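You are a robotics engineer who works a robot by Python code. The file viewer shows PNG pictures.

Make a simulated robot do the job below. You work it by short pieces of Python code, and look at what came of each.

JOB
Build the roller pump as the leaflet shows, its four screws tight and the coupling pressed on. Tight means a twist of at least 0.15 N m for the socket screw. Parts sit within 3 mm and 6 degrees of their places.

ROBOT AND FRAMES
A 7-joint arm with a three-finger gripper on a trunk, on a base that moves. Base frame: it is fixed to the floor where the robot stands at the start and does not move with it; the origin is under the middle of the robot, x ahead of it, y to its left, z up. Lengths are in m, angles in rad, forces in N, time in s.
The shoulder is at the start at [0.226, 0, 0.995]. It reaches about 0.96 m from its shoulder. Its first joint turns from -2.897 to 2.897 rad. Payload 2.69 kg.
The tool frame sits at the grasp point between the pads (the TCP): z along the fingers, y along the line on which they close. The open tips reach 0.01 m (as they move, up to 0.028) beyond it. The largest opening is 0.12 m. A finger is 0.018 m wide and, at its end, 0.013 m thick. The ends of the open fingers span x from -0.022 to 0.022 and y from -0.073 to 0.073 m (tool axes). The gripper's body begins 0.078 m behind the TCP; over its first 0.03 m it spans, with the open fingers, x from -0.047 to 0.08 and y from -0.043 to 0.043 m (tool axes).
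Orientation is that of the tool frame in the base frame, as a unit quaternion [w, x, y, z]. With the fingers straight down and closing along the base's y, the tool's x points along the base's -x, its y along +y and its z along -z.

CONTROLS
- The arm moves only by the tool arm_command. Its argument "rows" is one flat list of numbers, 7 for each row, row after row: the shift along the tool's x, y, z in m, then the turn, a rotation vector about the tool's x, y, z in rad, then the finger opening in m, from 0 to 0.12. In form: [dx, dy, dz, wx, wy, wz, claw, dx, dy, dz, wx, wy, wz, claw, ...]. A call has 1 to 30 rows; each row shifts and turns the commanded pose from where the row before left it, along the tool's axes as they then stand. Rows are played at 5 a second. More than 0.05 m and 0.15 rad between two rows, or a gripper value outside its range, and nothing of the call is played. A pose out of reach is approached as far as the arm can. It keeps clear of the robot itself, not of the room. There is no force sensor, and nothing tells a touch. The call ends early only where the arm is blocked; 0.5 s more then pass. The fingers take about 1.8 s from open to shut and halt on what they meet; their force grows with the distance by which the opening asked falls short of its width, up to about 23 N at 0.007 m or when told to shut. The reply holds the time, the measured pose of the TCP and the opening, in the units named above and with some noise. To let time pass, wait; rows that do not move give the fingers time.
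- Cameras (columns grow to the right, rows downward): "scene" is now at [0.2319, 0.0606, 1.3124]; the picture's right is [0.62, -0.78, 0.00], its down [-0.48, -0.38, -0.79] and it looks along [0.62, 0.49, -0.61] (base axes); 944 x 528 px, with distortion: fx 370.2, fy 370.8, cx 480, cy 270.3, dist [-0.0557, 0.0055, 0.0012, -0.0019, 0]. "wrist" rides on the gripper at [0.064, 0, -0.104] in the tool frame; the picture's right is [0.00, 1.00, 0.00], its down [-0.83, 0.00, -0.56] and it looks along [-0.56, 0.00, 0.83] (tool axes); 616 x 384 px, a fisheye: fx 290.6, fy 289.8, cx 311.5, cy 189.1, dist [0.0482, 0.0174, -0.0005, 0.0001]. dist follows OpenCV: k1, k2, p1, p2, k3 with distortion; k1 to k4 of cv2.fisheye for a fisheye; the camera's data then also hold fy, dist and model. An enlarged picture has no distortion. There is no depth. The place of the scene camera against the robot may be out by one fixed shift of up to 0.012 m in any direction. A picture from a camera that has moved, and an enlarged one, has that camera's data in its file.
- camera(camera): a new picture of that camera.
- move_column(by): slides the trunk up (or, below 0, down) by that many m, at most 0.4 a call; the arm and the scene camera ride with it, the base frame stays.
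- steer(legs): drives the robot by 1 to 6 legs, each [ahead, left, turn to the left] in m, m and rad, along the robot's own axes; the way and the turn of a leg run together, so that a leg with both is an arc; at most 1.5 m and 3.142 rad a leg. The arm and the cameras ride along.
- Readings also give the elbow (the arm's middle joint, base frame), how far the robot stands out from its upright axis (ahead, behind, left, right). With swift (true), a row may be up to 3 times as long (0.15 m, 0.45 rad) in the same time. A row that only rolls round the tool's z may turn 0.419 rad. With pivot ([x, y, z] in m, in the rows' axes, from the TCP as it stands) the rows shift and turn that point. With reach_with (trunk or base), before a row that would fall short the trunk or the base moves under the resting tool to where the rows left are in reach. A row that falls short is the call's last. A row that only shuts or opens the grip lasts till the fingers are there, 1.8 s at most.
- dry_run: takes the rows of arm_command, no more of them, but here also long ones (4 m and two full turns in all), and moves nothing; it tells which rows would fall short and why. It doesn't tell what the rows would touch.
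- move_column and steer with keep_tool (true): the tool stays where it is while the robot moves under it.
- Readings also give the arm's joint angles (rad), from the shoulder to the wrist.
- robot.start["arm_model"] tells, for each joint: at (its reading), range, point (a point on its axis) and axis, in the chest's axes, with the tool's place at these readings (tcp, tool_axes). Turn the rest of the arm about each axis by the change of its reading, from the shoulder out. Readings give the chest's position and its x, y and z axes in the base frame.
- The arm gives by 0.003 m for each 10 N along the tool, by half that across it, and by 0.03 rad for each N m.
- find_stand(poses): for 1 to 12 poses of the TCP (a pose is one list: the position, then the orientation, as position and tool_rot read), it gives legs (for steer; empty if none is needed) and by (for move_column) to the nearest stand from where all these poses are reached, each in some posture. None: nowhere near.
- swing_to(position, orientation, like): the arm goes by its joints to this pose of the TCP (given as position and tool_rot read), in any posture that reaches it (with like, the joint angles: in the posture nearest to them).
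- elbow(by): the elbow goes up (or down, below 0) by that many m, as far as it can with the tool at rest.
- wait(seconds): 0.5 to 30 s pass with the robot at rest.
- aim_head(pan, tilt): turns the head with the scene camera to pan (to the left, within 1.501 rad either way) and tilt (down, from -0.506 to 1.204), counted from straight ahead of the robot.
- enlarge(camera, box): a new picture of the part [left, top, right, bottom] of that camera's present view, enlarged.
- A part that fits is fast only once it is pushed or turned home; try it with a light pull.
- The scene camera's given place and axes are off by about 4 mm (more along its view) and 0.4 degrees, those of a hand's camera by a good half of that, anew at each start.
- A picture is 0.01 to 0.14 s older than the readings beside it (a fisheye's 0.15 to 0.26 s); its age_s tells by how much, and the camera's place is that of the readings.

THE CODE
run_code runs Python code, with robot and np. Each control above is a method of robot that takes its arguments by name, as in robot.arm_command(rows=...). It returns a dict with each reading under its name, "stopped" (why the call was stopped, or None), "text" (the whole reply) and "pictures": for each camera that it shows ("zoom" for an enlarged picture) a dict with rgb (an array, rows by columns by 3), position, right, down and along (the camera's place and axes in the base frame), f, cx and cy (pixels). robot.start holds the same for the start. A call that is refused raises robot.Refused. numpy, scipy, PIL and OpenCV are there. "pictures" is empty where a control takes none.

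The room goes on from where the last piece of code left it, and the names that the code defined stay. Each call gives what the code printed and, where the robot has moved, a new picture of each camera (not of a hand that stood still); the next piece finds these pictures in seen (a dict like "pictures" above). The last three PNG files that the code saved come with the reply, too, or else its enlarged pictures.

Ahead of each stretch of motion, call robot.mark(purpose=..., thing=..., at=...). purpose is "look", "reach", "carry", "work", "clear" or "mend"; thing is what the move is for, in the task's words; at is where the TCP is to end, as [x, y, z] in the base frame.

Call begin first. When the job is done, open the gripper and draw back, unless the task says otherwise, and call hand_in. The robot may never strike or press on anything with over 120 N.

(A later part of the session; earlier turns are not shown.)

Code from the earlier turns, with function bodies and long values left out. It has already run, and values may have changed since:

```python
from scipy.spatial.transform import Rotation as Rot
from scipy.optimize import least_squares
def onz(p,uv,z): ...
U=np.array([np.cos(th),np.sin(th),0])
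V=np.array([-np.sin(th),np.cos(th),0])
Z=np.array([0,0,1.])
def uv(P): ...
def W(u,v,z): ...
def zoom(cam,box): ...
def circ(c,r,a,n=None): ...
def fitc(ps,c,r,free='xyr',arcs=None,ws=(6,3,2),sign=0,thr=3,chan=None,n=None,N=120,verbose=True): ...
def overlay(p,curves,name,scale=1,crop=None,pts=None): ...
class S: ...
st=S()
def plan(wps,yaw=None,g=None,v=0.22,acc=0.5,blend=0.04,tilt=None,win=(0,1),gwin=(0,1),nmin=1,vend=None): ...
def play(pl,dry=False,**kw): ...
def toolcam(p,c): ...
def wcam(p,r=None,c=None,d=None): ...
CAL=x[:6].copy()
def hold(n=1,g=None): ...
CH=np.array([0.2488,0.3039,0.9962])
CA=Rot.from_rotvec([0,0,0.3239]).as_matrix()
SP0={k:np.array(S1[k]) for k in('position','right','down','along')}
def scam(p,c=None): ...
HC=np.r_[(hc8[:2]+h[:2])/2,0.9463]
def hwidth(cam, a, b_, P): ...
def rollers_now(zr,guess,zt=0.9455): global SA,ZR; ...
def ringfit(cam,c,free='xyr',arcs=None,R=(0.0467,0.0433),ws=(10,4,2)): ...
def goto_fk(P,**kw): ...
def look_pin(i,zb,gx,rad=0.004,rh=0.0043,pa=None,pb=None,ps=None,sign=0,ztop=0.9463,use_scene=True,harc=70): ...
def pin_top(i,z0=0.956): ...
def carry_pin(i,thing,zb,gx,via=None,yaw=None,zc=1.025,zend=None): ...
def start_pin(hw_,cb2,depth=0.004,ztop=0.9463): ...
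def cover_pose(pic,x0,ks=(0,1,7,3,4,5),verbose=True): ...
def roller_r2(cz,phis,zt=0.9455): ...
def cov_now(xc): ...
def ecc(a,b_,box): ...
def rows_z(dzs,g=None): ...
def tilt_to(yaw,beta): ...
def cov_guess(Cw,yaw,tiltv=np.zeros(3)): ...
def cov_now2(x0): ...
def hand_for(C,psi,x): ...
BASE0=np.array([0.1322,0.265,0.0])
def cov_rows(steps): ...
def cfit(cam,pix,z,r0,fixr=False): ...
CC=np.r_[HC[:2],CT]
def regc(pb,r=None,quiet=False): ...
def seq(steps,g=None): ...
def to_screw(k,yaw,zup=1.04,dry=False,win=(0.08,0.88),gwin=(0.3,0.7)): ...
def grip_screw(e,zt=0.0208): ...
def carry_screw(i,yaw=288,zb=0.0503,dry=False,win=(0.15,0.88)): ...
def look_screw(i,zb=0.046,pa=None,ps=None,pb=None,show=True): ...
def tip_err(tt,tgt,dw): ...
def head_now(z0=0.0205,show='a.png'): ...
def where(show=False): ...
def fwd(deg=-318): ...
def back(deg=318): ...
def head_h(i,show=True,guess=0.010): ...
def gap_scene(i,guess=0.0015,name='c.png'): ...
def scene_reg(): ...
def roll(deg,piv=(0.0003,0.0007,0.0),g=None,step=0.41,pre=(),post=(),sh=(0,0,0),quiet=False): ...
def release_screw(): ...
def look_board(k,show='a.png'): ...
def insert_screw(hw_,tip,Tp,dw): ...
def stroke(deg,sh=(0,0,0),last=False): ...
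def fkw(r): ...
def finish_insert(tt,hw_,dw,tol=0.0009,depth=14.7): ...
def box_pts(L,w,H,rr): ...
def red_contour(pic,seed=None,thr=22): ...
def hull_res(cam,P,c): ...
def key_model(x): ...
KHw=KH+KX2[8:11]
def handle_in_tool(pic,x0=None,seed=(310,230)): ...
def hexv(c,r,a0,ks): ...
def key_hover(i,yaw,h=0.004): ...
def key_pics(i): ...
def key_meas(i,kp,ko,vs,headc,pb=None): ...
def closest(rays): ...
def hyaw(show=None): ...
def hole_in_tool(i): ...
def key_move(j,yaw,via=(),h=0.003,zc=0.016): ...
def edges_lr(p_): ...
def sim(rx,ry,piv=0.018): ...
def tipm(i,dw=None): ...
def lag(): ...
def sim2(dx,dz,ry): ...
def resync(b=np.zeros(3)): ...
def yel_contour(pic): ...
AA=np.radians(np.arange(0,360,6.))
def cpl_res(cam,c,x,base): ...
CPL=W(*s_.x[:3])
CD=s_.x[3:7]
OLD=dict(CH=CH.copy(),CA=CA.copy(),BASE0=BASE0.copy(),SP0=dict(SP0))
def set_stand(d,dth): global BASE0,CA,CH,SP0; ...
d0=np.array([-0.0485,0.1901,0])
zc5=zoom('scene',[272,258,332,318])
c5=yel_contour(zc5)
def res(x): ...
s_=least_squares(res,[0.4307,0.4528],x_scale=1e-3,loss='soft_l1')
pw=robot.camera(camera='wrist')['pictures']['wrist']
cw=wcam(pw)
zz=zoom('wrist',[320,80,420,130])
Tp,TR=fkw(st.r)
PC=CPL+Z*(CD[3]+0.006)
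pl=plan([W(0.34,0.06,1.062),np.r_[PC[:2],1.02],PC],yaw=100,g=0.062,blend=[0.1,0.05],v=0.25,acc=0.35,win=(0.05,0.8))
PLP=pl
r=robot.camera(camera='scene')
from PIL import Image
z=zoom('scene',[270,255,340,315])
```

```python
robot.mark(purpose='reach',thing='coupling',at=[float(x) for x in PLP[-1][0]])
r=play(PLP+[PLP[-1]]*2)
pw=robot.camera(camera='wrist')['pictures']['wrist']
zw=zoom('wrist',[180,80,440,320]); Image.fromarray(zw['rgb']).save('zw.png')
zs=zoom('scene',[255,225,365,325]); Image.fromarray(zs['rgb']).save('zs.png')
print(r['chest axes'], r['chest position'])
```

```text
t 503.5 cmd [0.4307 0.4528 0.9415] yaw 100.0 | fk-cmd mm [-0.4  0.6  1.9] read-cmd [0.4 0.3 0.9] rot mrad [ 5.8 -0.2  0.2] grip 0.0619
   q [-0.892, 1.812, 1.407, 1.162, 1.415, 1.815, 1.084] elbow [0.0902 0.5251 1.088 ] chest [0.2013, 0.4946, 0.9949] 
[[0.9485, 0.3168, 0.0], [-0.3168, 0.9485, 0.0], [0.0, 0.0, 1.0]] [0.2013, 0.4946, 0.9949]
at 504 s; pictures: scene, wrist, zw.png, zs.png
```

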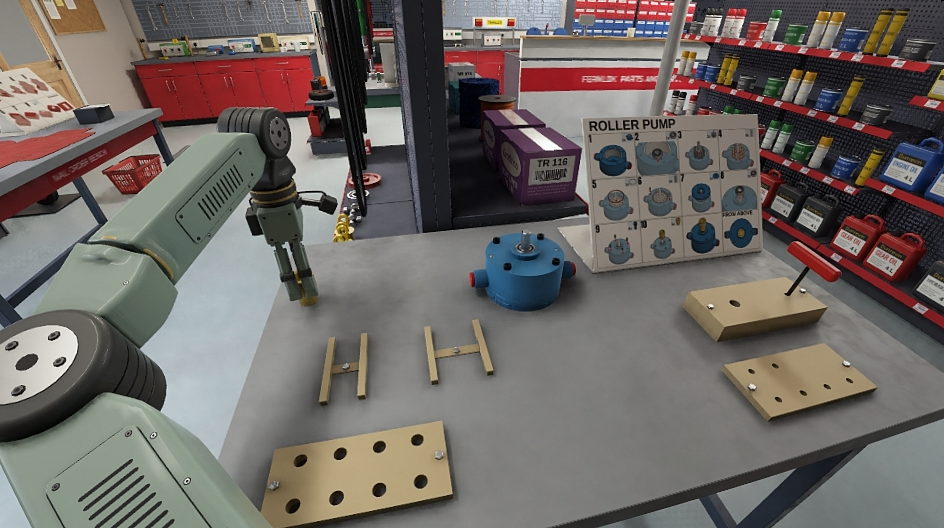

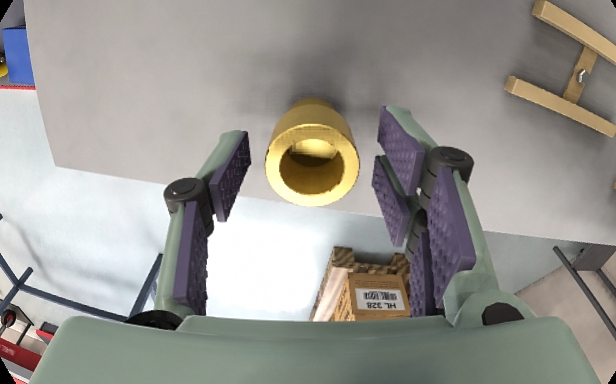

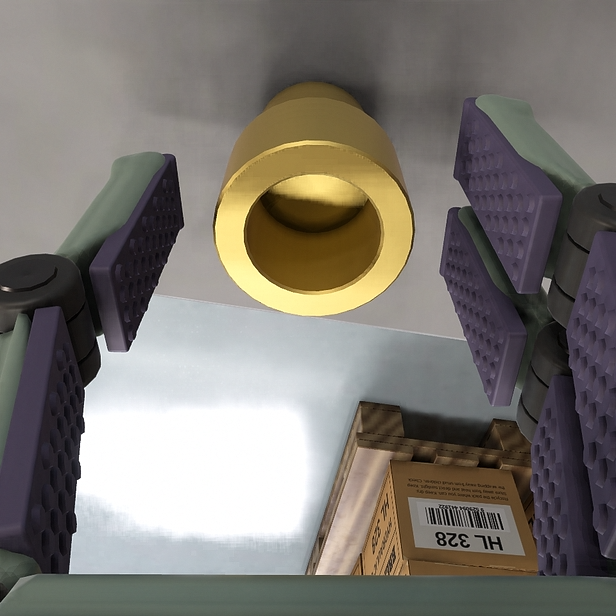

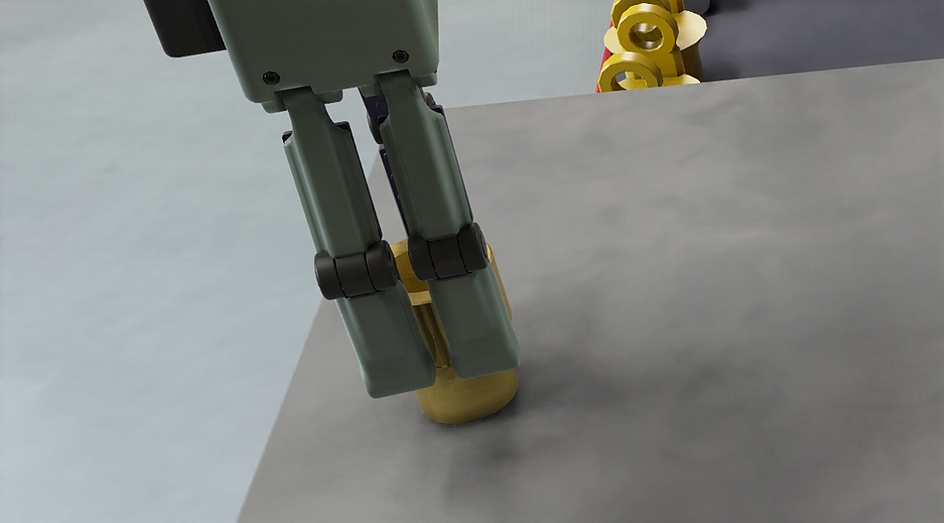

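```python
zw=zoom('wrist',[230,80,400,230])
cam=wcam(zw); c=yel_contour(zw)
from scipy.optimize import least_squares
s=least_squares(lambda x: cpl_res(cam,c,CD,CPL+np.r_[x[:2],0]),[0,0],loss='soft_l1',x_scale=1e-3,diff_step=None)
print('base',uv(CPL+np.r_[s.x,0]),np.std(s.fun))
s3=least_squares(lambda x: cpl_res(cam,c,CD,CPL+x),[0,0,0],loss='soft_l1',x_scale=1e-3)
print('base3',uv(CPL+s3.x),np.std(s3.fun))
Tp,TR=fkw(st.r); print('tool frame top',TR.T@(CPL+s3.x+Z*CD[3]-Tp), TR.T@(CPL+np.r_[s.x,0]+Z*CD[3]-Tp))
zl=zoom('scene',[640,210,765,265]); Image.fromarray(zl['rgb']).save('zl.png')
Image.fromarray(zw['rgb']).save('zw.png')
```

```text
base [0.4306 0.4547 0.8795] 0.6293649629410046
base3 [0.4307 0.4542 0.8807] 0.4613469175949368
tool frame top [-0.0007 -0.0005  0.0068] [-0.0012 -0.0005  0.0079]
at 504 s; pictures: zl.png, zw.png
```

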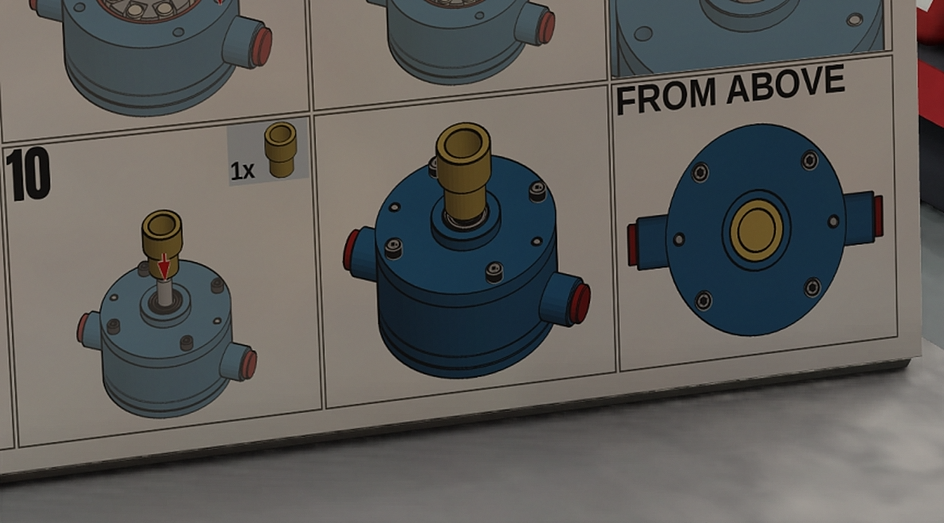

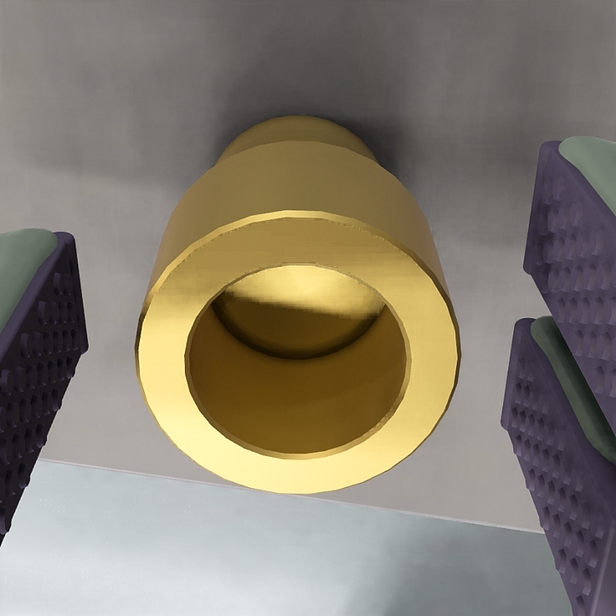

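```python
robot.mark(purpose='reach',thing='coupling',at=[float(x) for x in st.p])
r=play(seq([(0,0.5,-1.5)],g=0.031)+[ (seq([(0,0.5,-1.5)])[0][0],st.yaw,st.tilt.copy(),0.031)]*2)
zw=zoom('wrist',[230,80,400,230]); Image.fromarray(zw['rgb']).save('zw.png')
cam=wcam(zw); c=yel_contour(zw)
s3=least_squares(lambda x: cpl_res(cam,c,CD,CPL+x),[0,0,0],loss='cauchy',x_scale=1e-3)
Tp,TR=fkw(st.r); print('base3',uv(CPL+s3.x),np.median(np.abs(s3.fun)),'tool frame top',TR.T@(CPL+s3.x+Z*CD[3]-Tp))
print(r['chest axes'])
```

```text
t 504.2 cmd [0.4307 0.4533 0.94  ] yaw 100.0 | fk-cmd mm [-0.2 -0.5  1.9] read-cmd [ 0.8 -0.1  2. ] rot mrad [4.8 0.  0.5] grip 0.0415
   q [-0.892, 1.81, 1.408, 1.164, 1.415, 1.813, 1.082] elbow [0.0908 0.524  1.0873] chest [0.2014, 0.4946, 0.9949] 
base3 [0.4304 0.4538 0.88  ] 0.31607163512231295 tool frame top [-0.001  -0.0001  0.006 ]
[[0.9485, 0.3168, 0.0], [-0.3168, 0.9485, 0.0], [0.0, 0.0, 1.0]]
at 504 s; pictures: scene, wrist, zw.png
```

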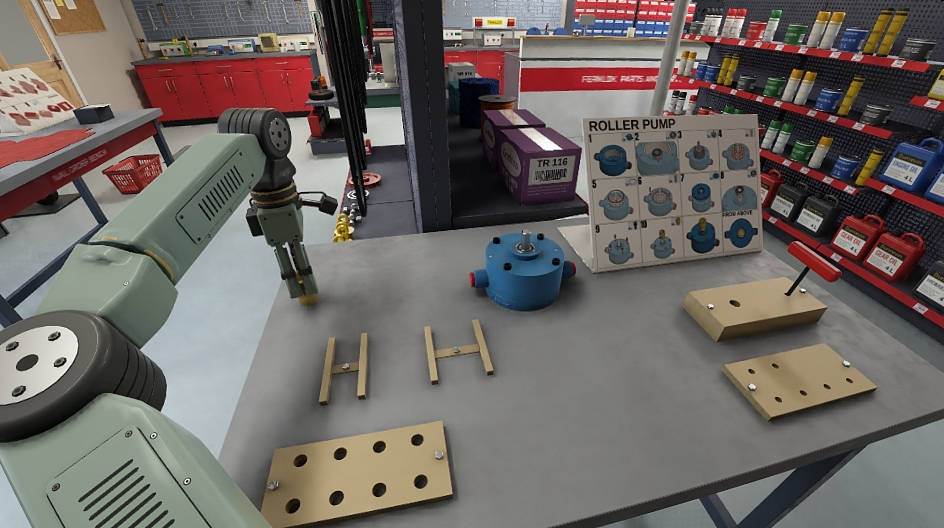

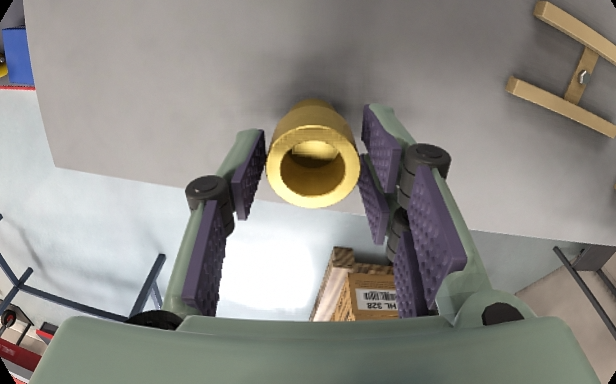

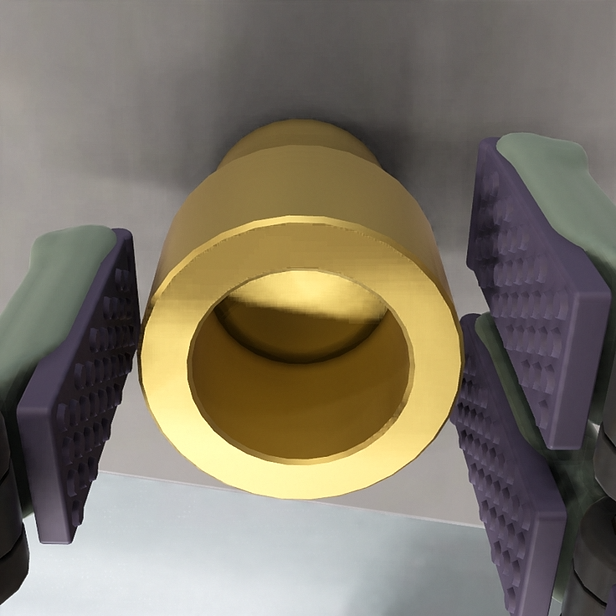

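```python
zw=zoom('wrist',[230,80,400,230]); Image.fromarray(zw['rgb']).save('zw.png')
print(zw.get('age_s'))
def cpl_tool(zw,x0=(0,0,0.062,0,0)):
    # pose of the coupling in the tool frame: base centre + tilt
    cam=toolcam(zw,CAL); c=yel_contour(zw)
    def pts(x):
        ax=np.array([x[3],x[4],-1.]); ax/=np.linalg.norm(ax); b=np.array(x[:3]); r1,r2,h1,h2=CD
        lo=np.r_[circ(b+ax*0.0005,r1,AA,ax),circ(b+ax*h1,r1,AA,ax)]; hi=np.r_[circ(b+ax*h1,r2,AA,ax),circ(b+ax*(h2-0.0005),r2,AA,ax)]
        return lo,hi
    def res(x):
        lo,hi=pts(x); return np.minimum(hull_res(cam,lo,c),hull_res(cam,hi,c))
    s=least_squares(res,x0,loss='cauchy',x_scale=[1e-3]*3+[0.02]*2)
    x=s.x; ax=np.array([x[3],x[4],-1.]); ax/=np.linalg.norm(ax)
    print('base',np.round(x[:3]*1e3,2),'top',np.round((x[:3]+ax*CD[3])*1e3,2),'tilt deg',np.round(np.degrees(x[3:]),2),'med',np.median(np.abs(s.fun)).round(2))
    return x[:3],ax
b,ax=cpl_tool(zw)
SH=W(0.3906,0.0620,1.0005)
print(uv(SH),uv(CC),uv(HC))
for yw in (100,120,140,160):
    pl=plan([st.p+Z*0.135,W(0.3906,0.062,1.09),W(0.3906,0.062,1.075)],yaw=yw,v=0.2,win=(0.25,0.9),blend=0.07)
    print(yw,len(pl)); play(pl,dry=True)
```

```text
0.234
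base [-0.7  -0.16 61.92] top [-1.1  -0.02  5.98] tilt deg [-0.4   0.14] med 0.28
[0.3906 0.062  1.0005] [0.3901 0.0623 0.9575] [0.3901 0.0623 0.9463]
100 15
every row is in reach
120 15
every row is in reach
140 15
every row is in reach
160 15
every row is in reach
at 504 s; pictures: scene, wrist, zw.png
```

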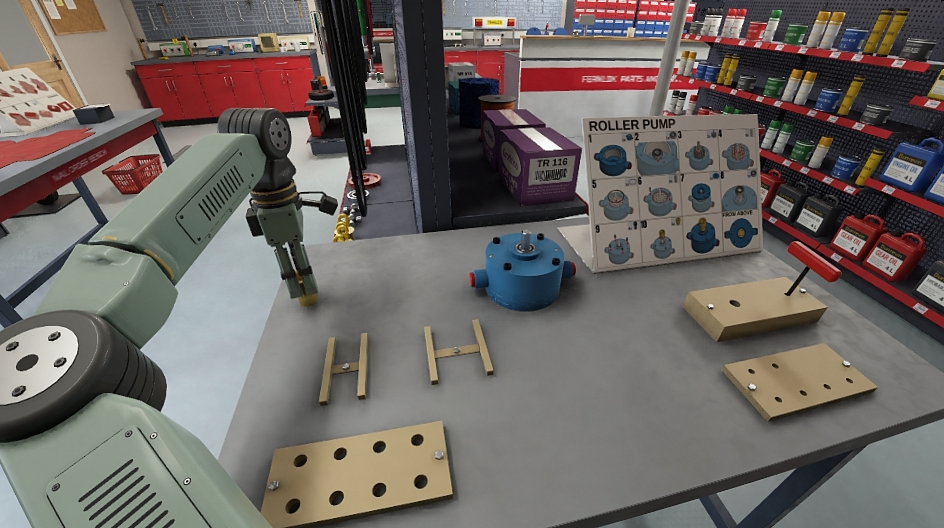

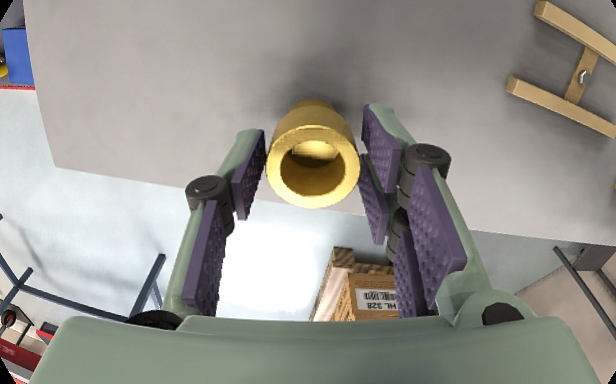

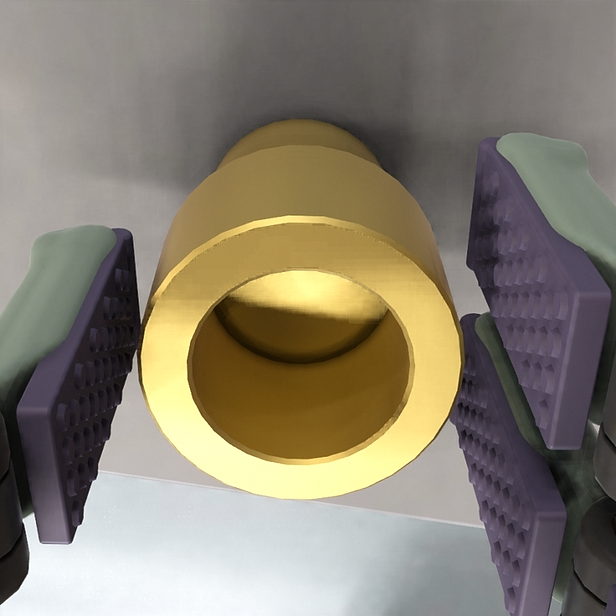

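```python
tgt=W(0.3906,0.0620,1.0735)
pl=hold(1)+plan([st.p+Z*0.07,W(0.398,0.13,1.092),W(0.3906,0.062,1.088),tgt],yaw=100,v=0.2,acc=0.35,blend=0.05)
for p in pl: print(np.round(uv(p[0]),4))
robot.mark(purpose='carry',thing='coupling',at=[float(x) for x in tgt])
r=play(pl+[pl[-1]]*2)
zw=zoom('wrist',[230,80,400,230]); b,ax=cpl_tool(zw)
pb=zoom('wrist',[150,0,480,270]); Image.fromarray(pb['rgb']).save('pb.png')
zs=zoom('scene',[465,185,585,295]); Image.fromarray(zs['rgb']).save('zs.png')
print(r['chest axes'])
```

```text
[0.4307 0.4533 0.94  ]
[0.4307 0.4533 0.9465]
[0.4307 0.4531 0.9663]
[0.4297 0.4435 0.9973]
[0.4266 0.4129 1.0198]
[0.4229 0.3756 1.0297]
[0.4191 0.3382 1.0392]
[0.4153 0.3008 1.0487]
[0.4115 0.2634 1.0581]
[0.4077 0.226  1.0676]
[0.4039 0.1886 1.0771]
[0.4001 0.151  1.0857]
[0.3961 0.1127 1.0901]
[0.3926 0.0801 1.0882]
[0.3907 0.0629 1.0799]
[0.3906 0.062  1.0735]
t 507.9 cmd [0.3906 0.062  1.0735] yaw 100.0 | fk-cmd mm [ 0.3 -2.1  1.5] read-cmd [ 1.5 -1.2  1.3] rot mrad [ 6.   1.2 -1.8] grip 0.0415
   q [-0.171, 2.047, 1.414, 0.967, 1.246, 1.96, 0.497] elbow [0.1602 0.2991 1.1633] chest [0.2015, 0.4946, 0.9949] 
base [-0.82 -0.4  62.45] top [-1.7   0.06  6.52] tilt deg [-0.91  0.48] med 0.54
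[[0.9485, 0.3168, -0.0001], [-0.3168, 0.9485, 0.0001], [0.0002, 0.0, 1.0]]
at 508 s; pictures: scene, wrist, pb.png, zs.png
```

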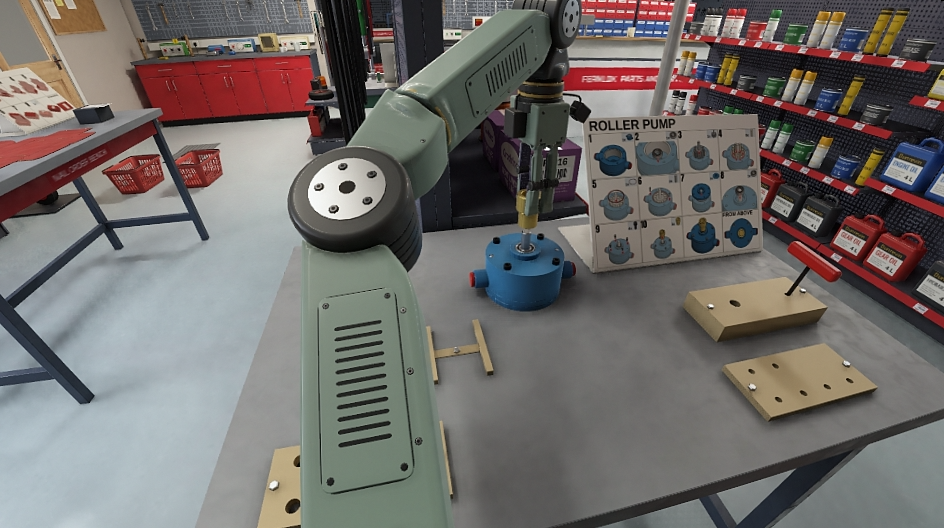

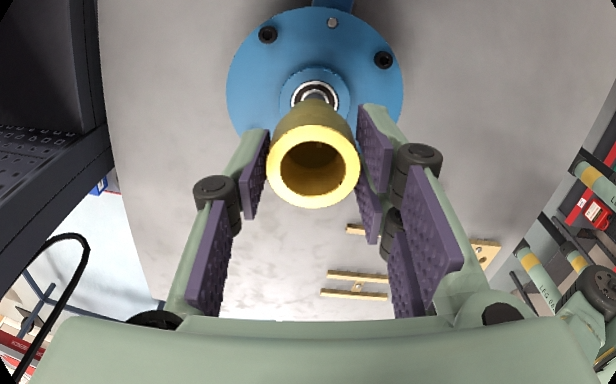

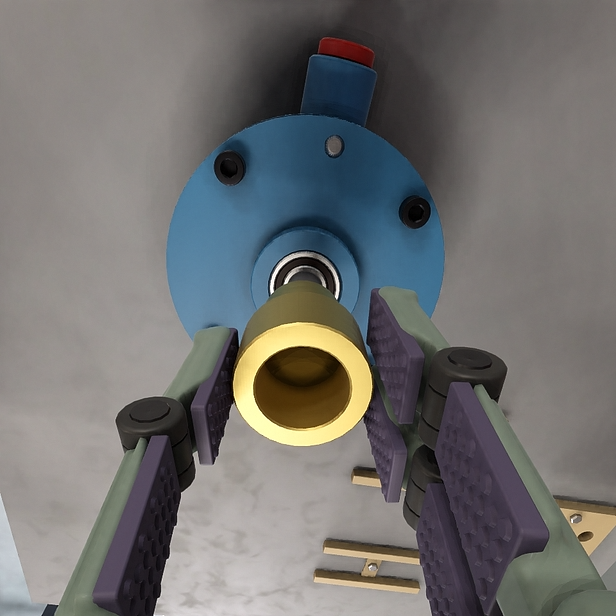

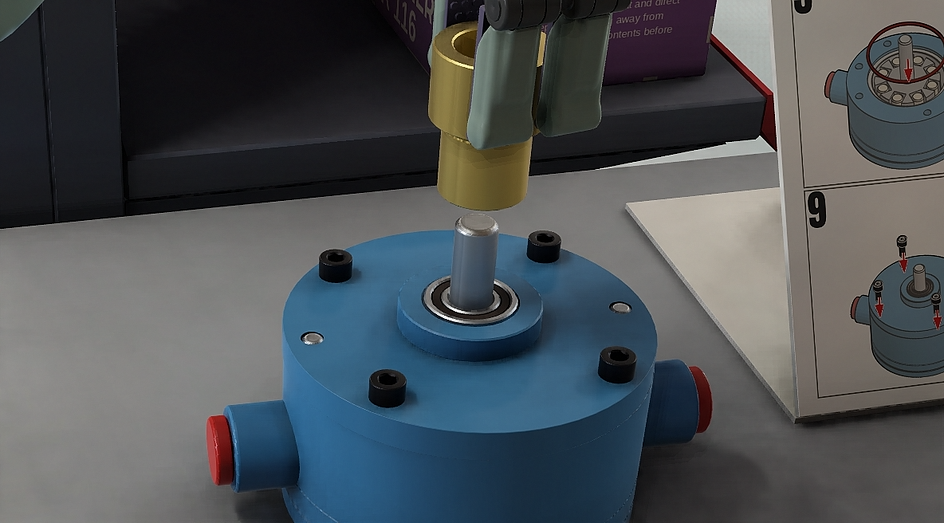

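```python
def cpl_state(show=False):
    zw=zoom('wrist',[230,80,400,230]); b,ax=cpl_tool(zw)
    pb=zoom('wrist',[190,0,440,200]); d=regc(pb)
    Tp,TR=fkw(st.r); Bw=Tp+TR@b+d; aw=TR@ax
    print('d',np.round(1e3*np.array([d@U,d@V,d[2]]),2),'coupling base - shaft top (u,v,z mm)',np.round(1e3*(uv(Bw)-uv(SH)),2),'axis lean u,v deg',np.round(np.degrees([aw@U,aw@V]),2))
    return b,ax,d,pb,zw
b,ax,d,pb,zw=cpl_state()
cw=wcam(pb); cw2=dict(cw); cw2['position']=cw['position']+d
a=np.linspace(0,2*np.pi,80)
BT=W(0.3901,0.0623,0.9685)
overlay(cw2,[circ(CC,0.07,a),circ(BT,0.0175,a),circ(BT,0.008,a)],'o.png',scale=1.5)
print(fitc(cw2,BT,0.0175,free='xyr',arcs=None,ws=(4,3,2)))
zs=zoom('scene',[500,195,555,255]); Image.fromarray(zs['rgb']).save('zs.png'); print(zs['rgb'].shape)
Image.fromarray(zw['rgb']).save('zw.png')
```

```text
base [-0.88 -0.35 62.49] top [-1.72  0.04  6.56] tilt deg [-0.86  0.4 ] med 0.65
uvz [0.389  0.0622 0.9569] r 0.07000 n 75 med 0.11 inl 0.96
d [1.1  0.11 0.58] coupling base - shaft top (u,v,z mm) [ 1.52 -0.73 12.56] axis lean u,v deg [-0.47  0.44]
uvz [0.3907 0.0623 0.9685] r 0.01736 n 67 med 0.40 inl 0.78
(array([0.8842, 0.4971, 0.9685]), np.float64(0.017362012015170795))
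(523, 944, 3)
at 508 s; pictures: o.png, zs.png, zw.png
```

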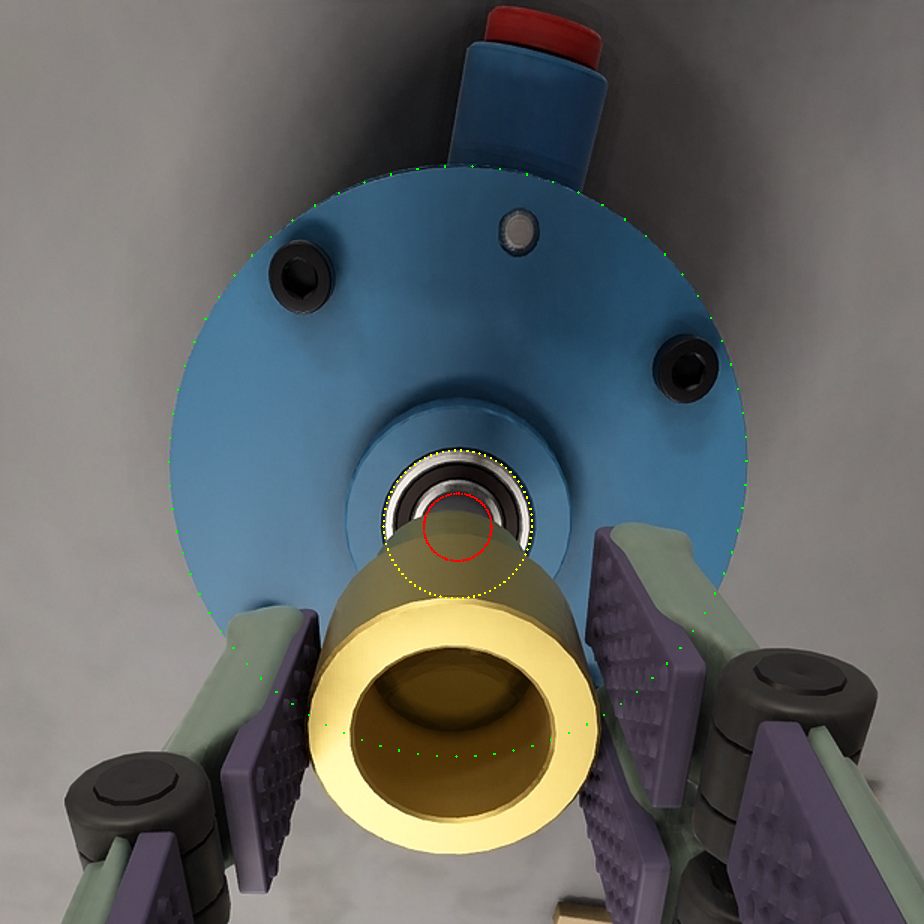

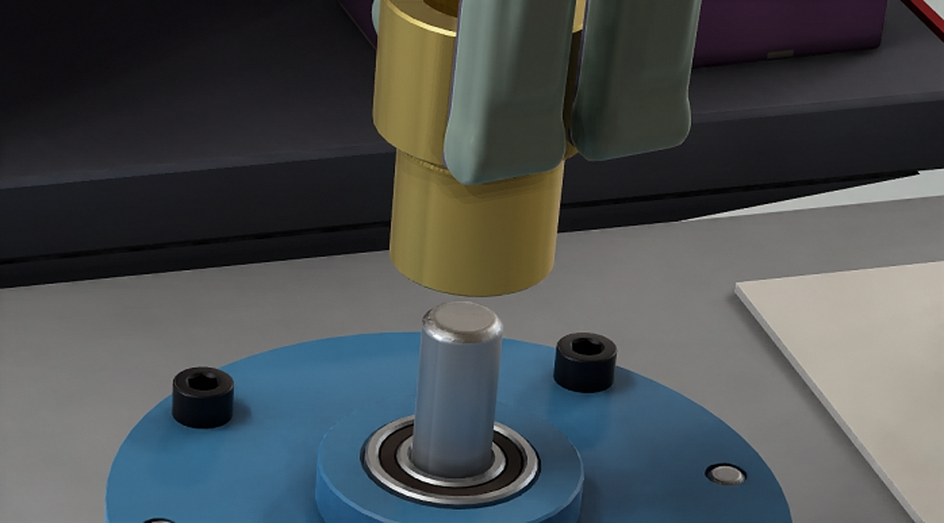

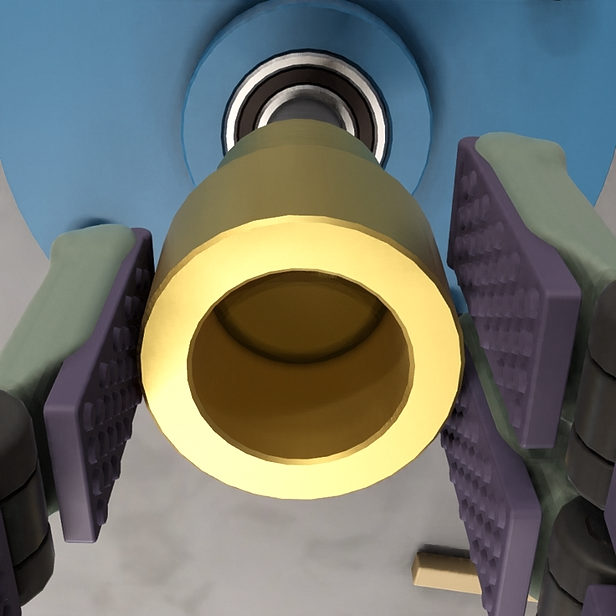

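```python
pl=seq([(-0.7,0.4,-5),(-0.6,0.3,-4),(0,0,-1.5)])
robot.mark(purpose='carry',thing='coupling',at=[float(x) for x in pl[-1][0]])
r=play(pl+[pl[-1]]*2)
def cpl_state2():
    pb=zoom('wrist',[190,0,440,200]); d=regc(pb,quiet=True); Tp,TR=fkw(st.r)
    Bw=Tp+TR@np.array([-0.0007,-0.00016,0.062])+d
    print('d',np.round(1e3*np.array([d@U,d@V,d[2]]),2),'coupling base - shaft top (u,v,z mm)',np.round(1e3*(uv(Bw)-uv(SH)),2),'chest',st.r['chest axes'][0][2],st.r['chest axes'][1][2])
    return d
d=cpl_state2()
zw=zoom('wrist',[230,80,400,230]); cpl_tool(zw); Image.fromarray(zw['rgb']).save('zw.png')
zs=zoom('scene',[500,205,555,265]); Image.fromarray(zs['rgb']).save('zs.png')
```

```text
t 509.0 cmd [0.3893 0.0627 1.063 ] yaw 100.0 | fk-cmd mm [ 1.3 -1.5  0.9] read-cmd [ 3.2 -1.2  0.4] rot mrad [ 6.1  0.8 -1.8] grip 0.0415
   q [-0.192, 2.032, 1.412, 1.009, 1.246, 1.941, 0.48] elbow [0.1631 0.3017 1.1577] chest [0.2015, 0.4946, 0.9948] 
d [ 0.47 -0.19  0.24] coupling base - shaft top (u,v,z mm) [0.48 0.06 1.6 ] chest -0.0002 0.0
base [-0.9  -0.43 62.64] top [-1.85  0.09  6.71] tilt deg [-0.97  0.52] med 0.72
at 509 s; pictures: scene, wrist, zw.png, zs.png
```

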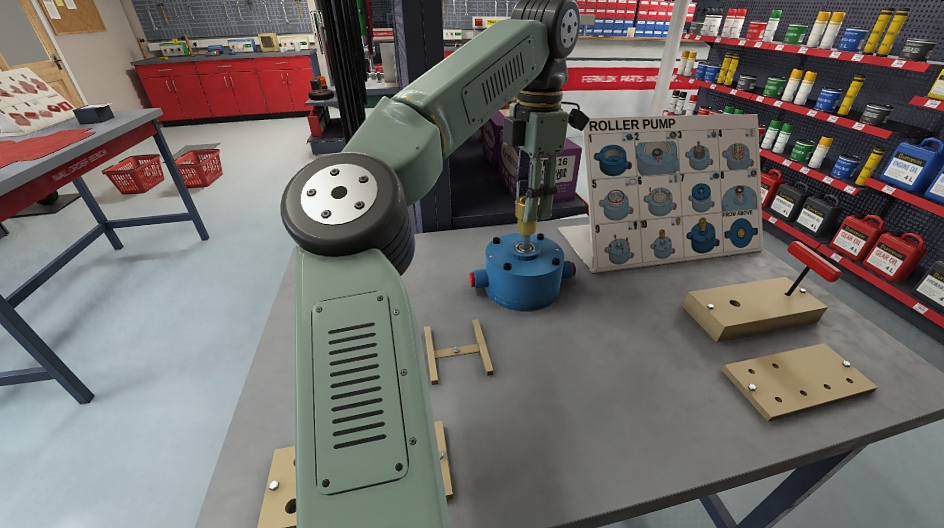

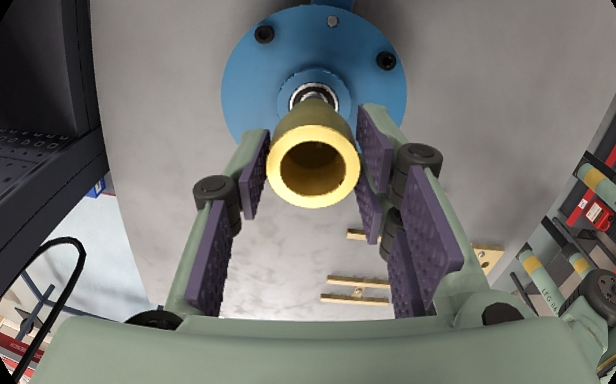

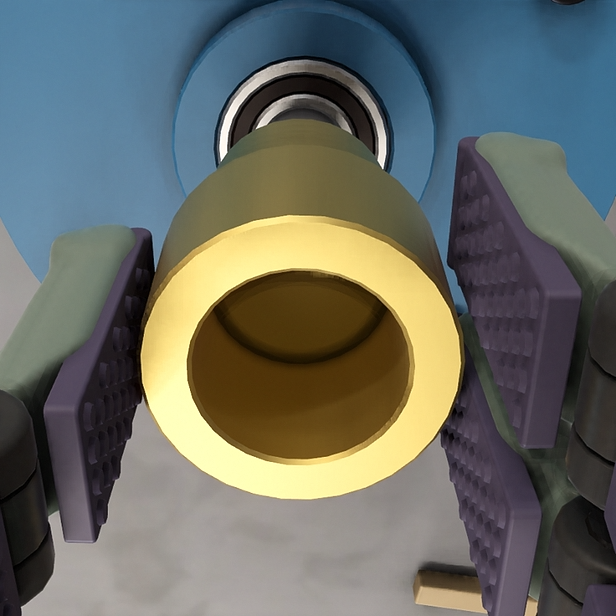

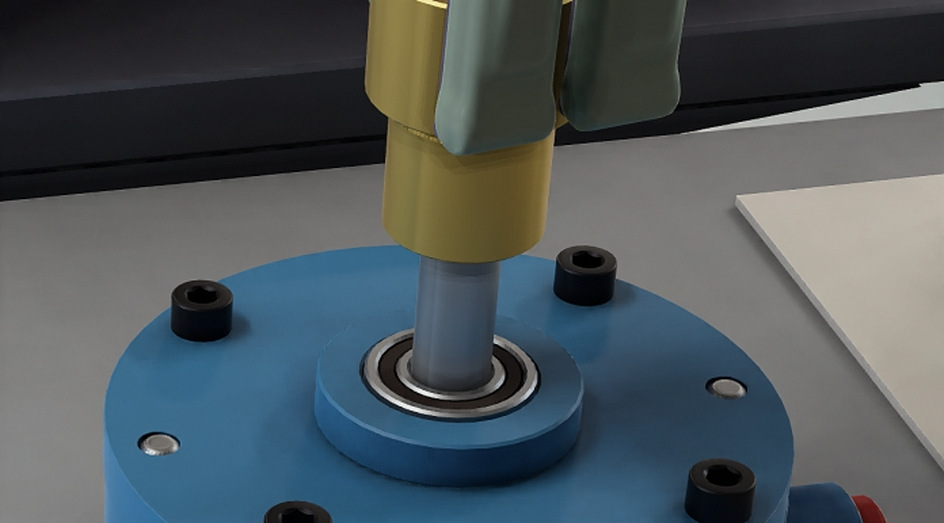

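```python
pl=seq([(-0.3,0.2,-2),(0,0,-2.5),(0,0,-2.5),(0,0,-3)])
robot.mark(purpose='work',thing='coupling',at=[float(x) for x in pl[-1][0]])
r=play(pl+[pl[-1]]*2)
d=cpl_state2()
zw=zoom('wrist',[230,80,400,230]); cpl_tool(zw); Image.fromarray(zw['rgb']).save('zw.png')
zs=zoom('scene',[500,205,555,265]); Image.fromarray(zs['rgb']).save('zs.png')
```

```text
t 510.3 cmd [0.389  0.0629 1.053 ] yaw 100.0 | fk-cmd mm [ 1.1 -0.   1.8] read-cmd [ 2.7 -0.   1.9] rot mrad [ 5.   0.9 -0.8] grip 0.0415
   q [-0.211, 2.019, 1.41, 1.044, 1.246, 1.925, 0.466] elbow [0.1634 0.3123 1.1531] chest [0.2014, 0.4946, 0.9949] 
d [ 0.35 -0.59  0.88] coupling base - shaft top (u,v,z mm) [-0.13  1.33 -6.83] chest -0.0001 0.0
base [ 0.49 -0.24 62.42] top [-2.42 -0.06  6.56] tilt deg [-2.98  0.19] med 0.68
at 510 s; pictures: scene, wrist, zw.png, zs.png
```

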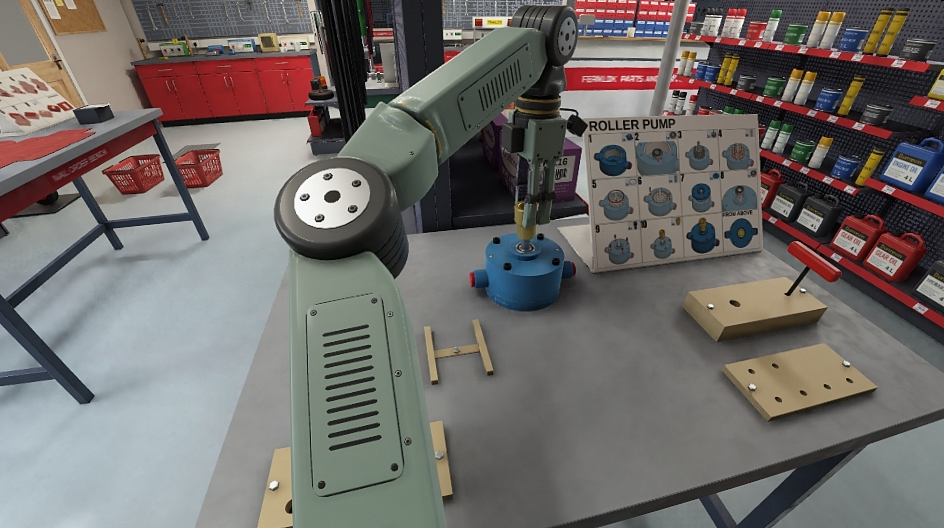

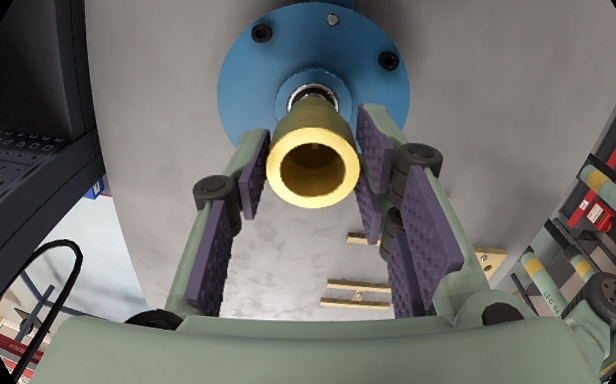

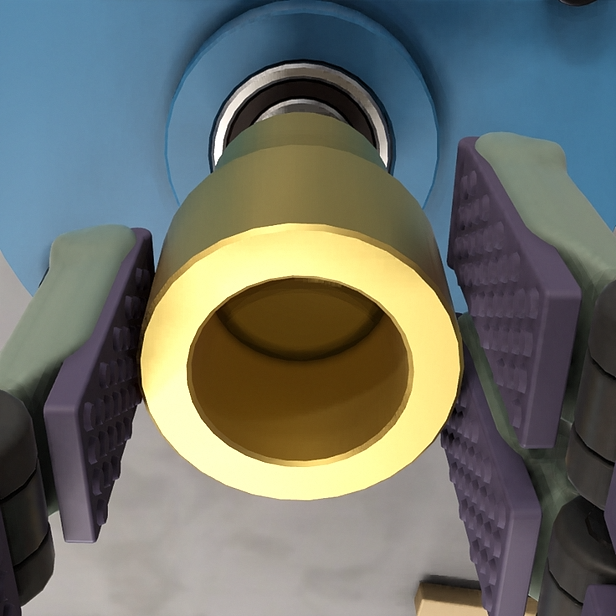

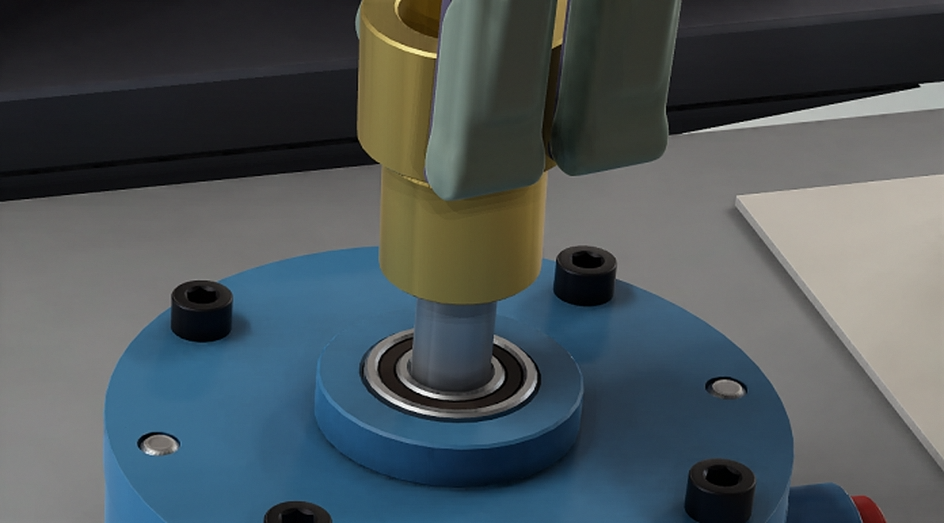

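```python
pl=seq([(0,-1.0,-2),(0,-0.6,-2.5),(0,0,-2.5),(0,0,-3)])
robot.mark(purpose='work',thing='coupling',at=[float(x) for x in pl[-1][0]])
r=play(pl+[pl[-1]]*2)
d=cpl_state2()
zw=zoom('wrist',[230,80,400,230]); cpl_tool(zw); Image.fromarray(zw['rgb']).save('zw.png')
zs=zoom('scene',[500,205,555,265]); Image.fromarray(zs['rgb']).save('zs.png')
```

```text
t 511.6 cmd [0.389  0.0613 1.043 ] yaw 100.0 | fk-cmd mm [1.2 0.7 3.6] read-cmd [ 1.9 -0.3  4. ] rot mrad [ 4.4 -5.4  0.5] grip 0.0415
   q [-0.222, 2.009, 1.412, 1.073, 1.25, 1.906, 0.452] elbow [0.1642 0.315  1.1543] chest [0.2013, 0.4946, 0.9949] 
d [-0.02 -1.38  0.97] coupling base - shaft top (u,v,z mm) [ -0.1   -0.43 -14.88] chest 0.0001 -0.0001
base [-1.45 -0.55 62.6 ] top [-1.56  0.14  6.66] tilt deg [-0.11  0.7 ] med 0.86
at 512 s; pictures: scene, wrist, zw.png, zs.png
```

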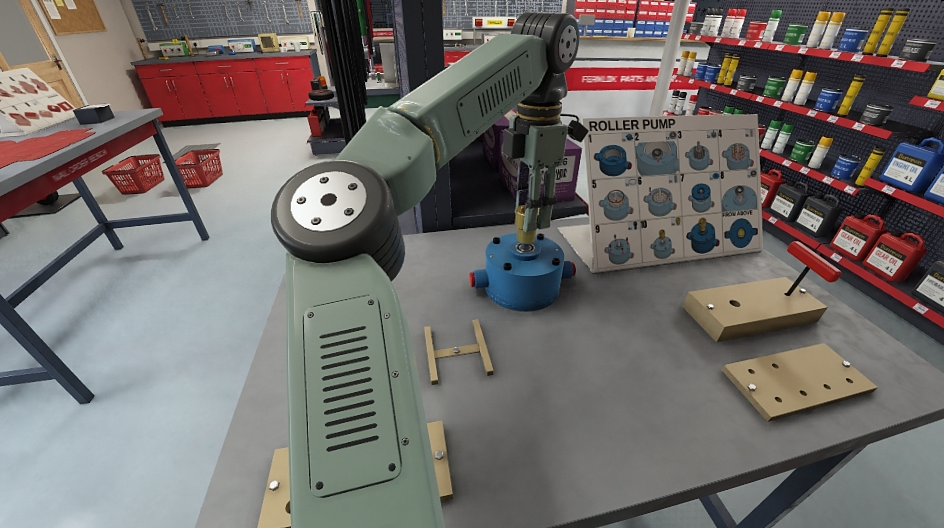

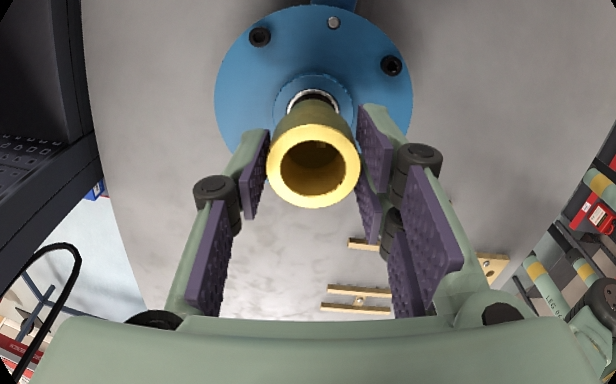

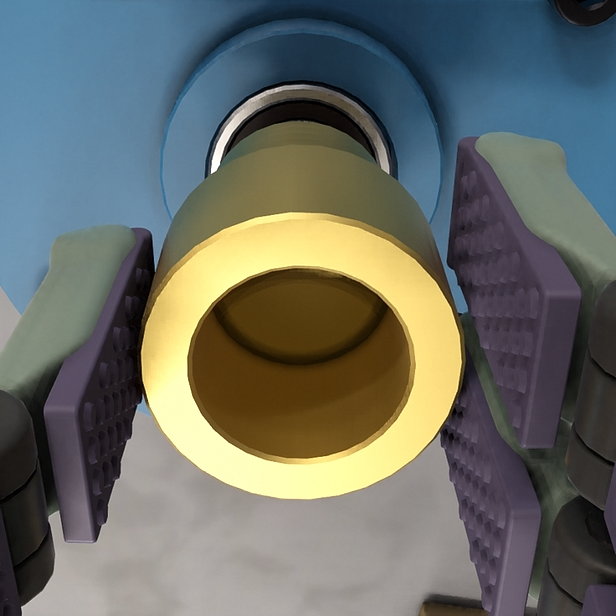

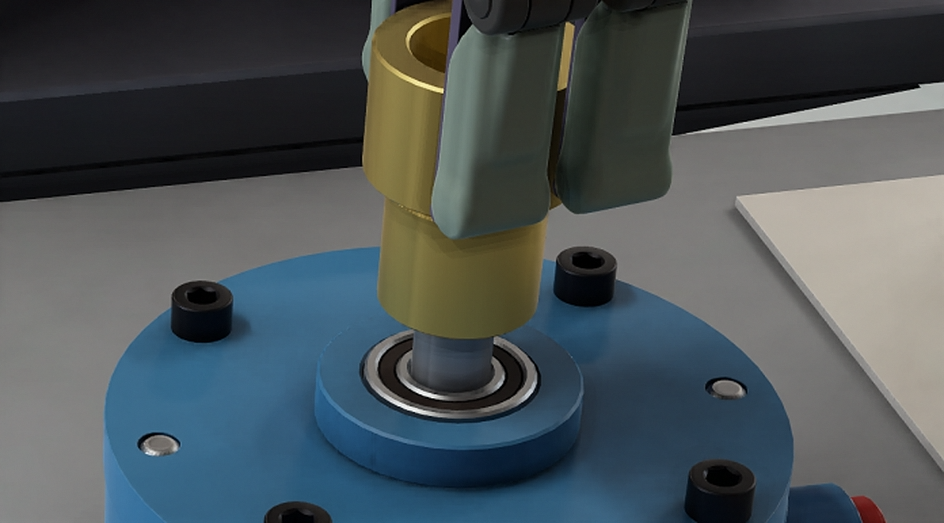

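```python
pl=seq([(0,0.2,-2),(0,0,-2),(0,0,-2)])
robot.mark(purpose='work',thing='coupling',at=[float(x) for x in pl[-1][0]])
r=play(pl+[pl[-1]]*2)
d=cpl_state2()
zw=zoom('wrist',[230,80,400,230]); cpl_tool(zw); Image.fromarray(zw['rgb']).save('zw.png')
zs=zoom('scene',[500,205,555,265]); Image.fromarray(zs['rgb']).save('zs.png')
```

```text
t 512.7 cmd [0.389  0.0615 1.037 ] yaw 100.0 | fk-cmd mm [0.1 0.8 7.2] read-cmd [ 2.2 -0.4  6.6] rot mrad [ 4.1 -5.7  0.6] grip 0.0415
   q [-0.227, 2.005, 1.412, 1.084, 1.25, 1.901, 0.447] elbow [0.1677 0.3175 1.1522] chest [0.2008, 0.4946, 0.995] 
d [ 0.43 -1.04  0.92] coupling base - shaft top (u,v,z mm) [ -0.71   0.24 -17.37] chest 0.0007 -0.0003
base [-0.6  -1.29 61.8 ] top [-1.46  0.49  5.9 ] tilt deg [-0.89  1.83] med 0.83
at 513 s; pictures: scene, wrist, zw.png, zs.png
```

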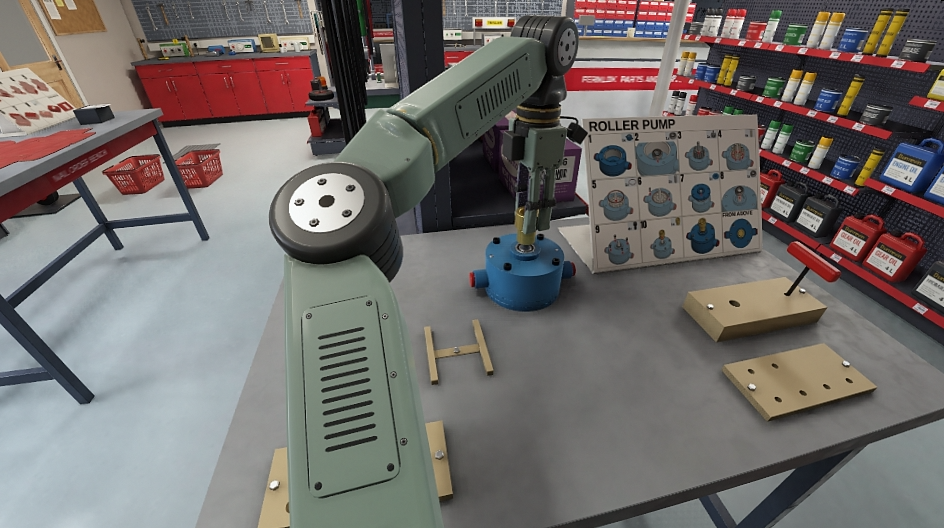

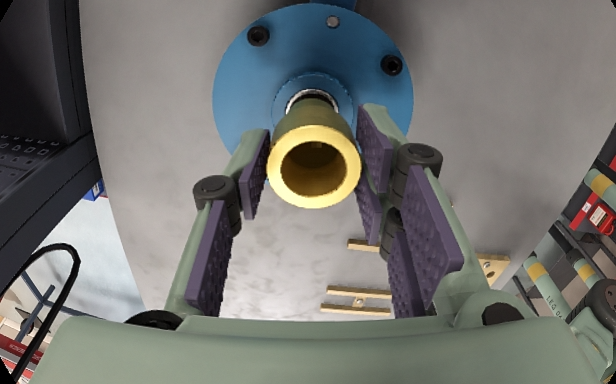

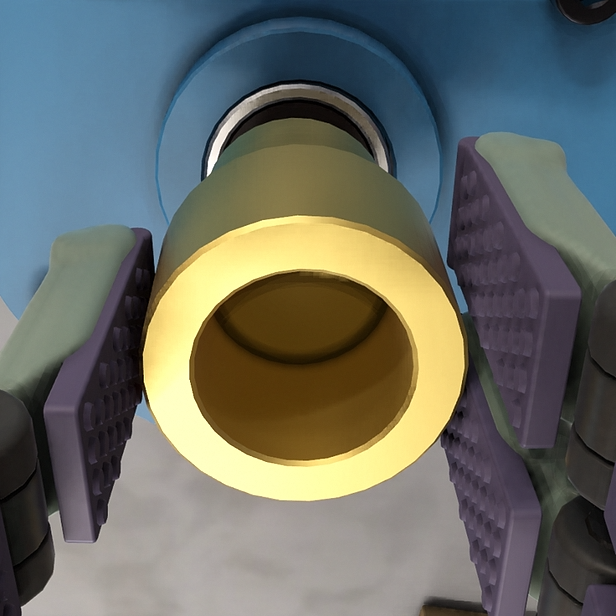

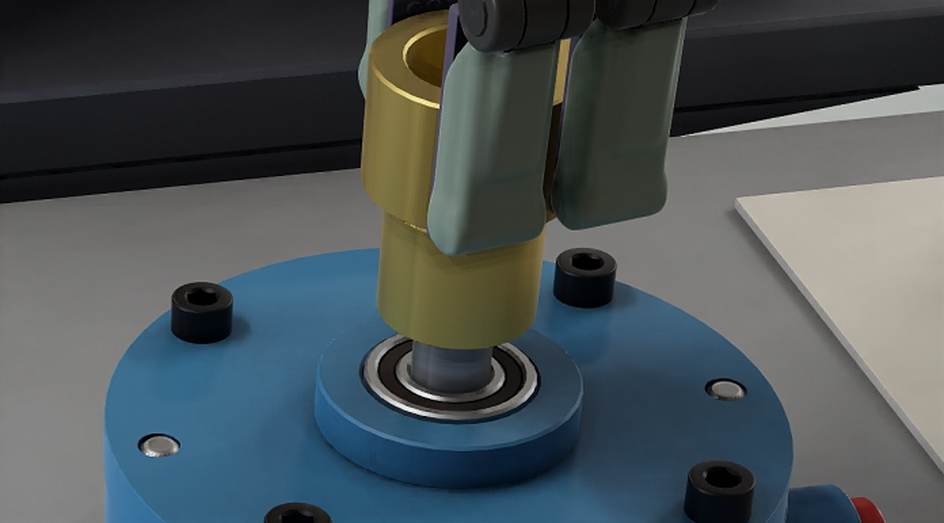

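```python
zl=zoom('scene',[680,212,726,260]); print(zl['rgb'].shape, zl['f'])
im=Image.fromarray(zl['rgb']); im=im.crop((250,0,700,523)).resize((900,1046),Image.BICUBIC); 
from PIL import ImageEnhance
ImageEnhance.Brightness(im).enhance(1.8).save('zl.png')
zl10=zoom('scene',[640,215,690,262]); im=Image.fromarray(zl10['rgb']).crop((250,0,700,523)).resize((900,1046),Image.BICUBIC); ImageEnhance.Brightness(im).enhance(1.8).save('zl10.png')
```

```text
(523, 944, 3) 3901.7
at 513 s; pictures: zl.png, zl10.png
```

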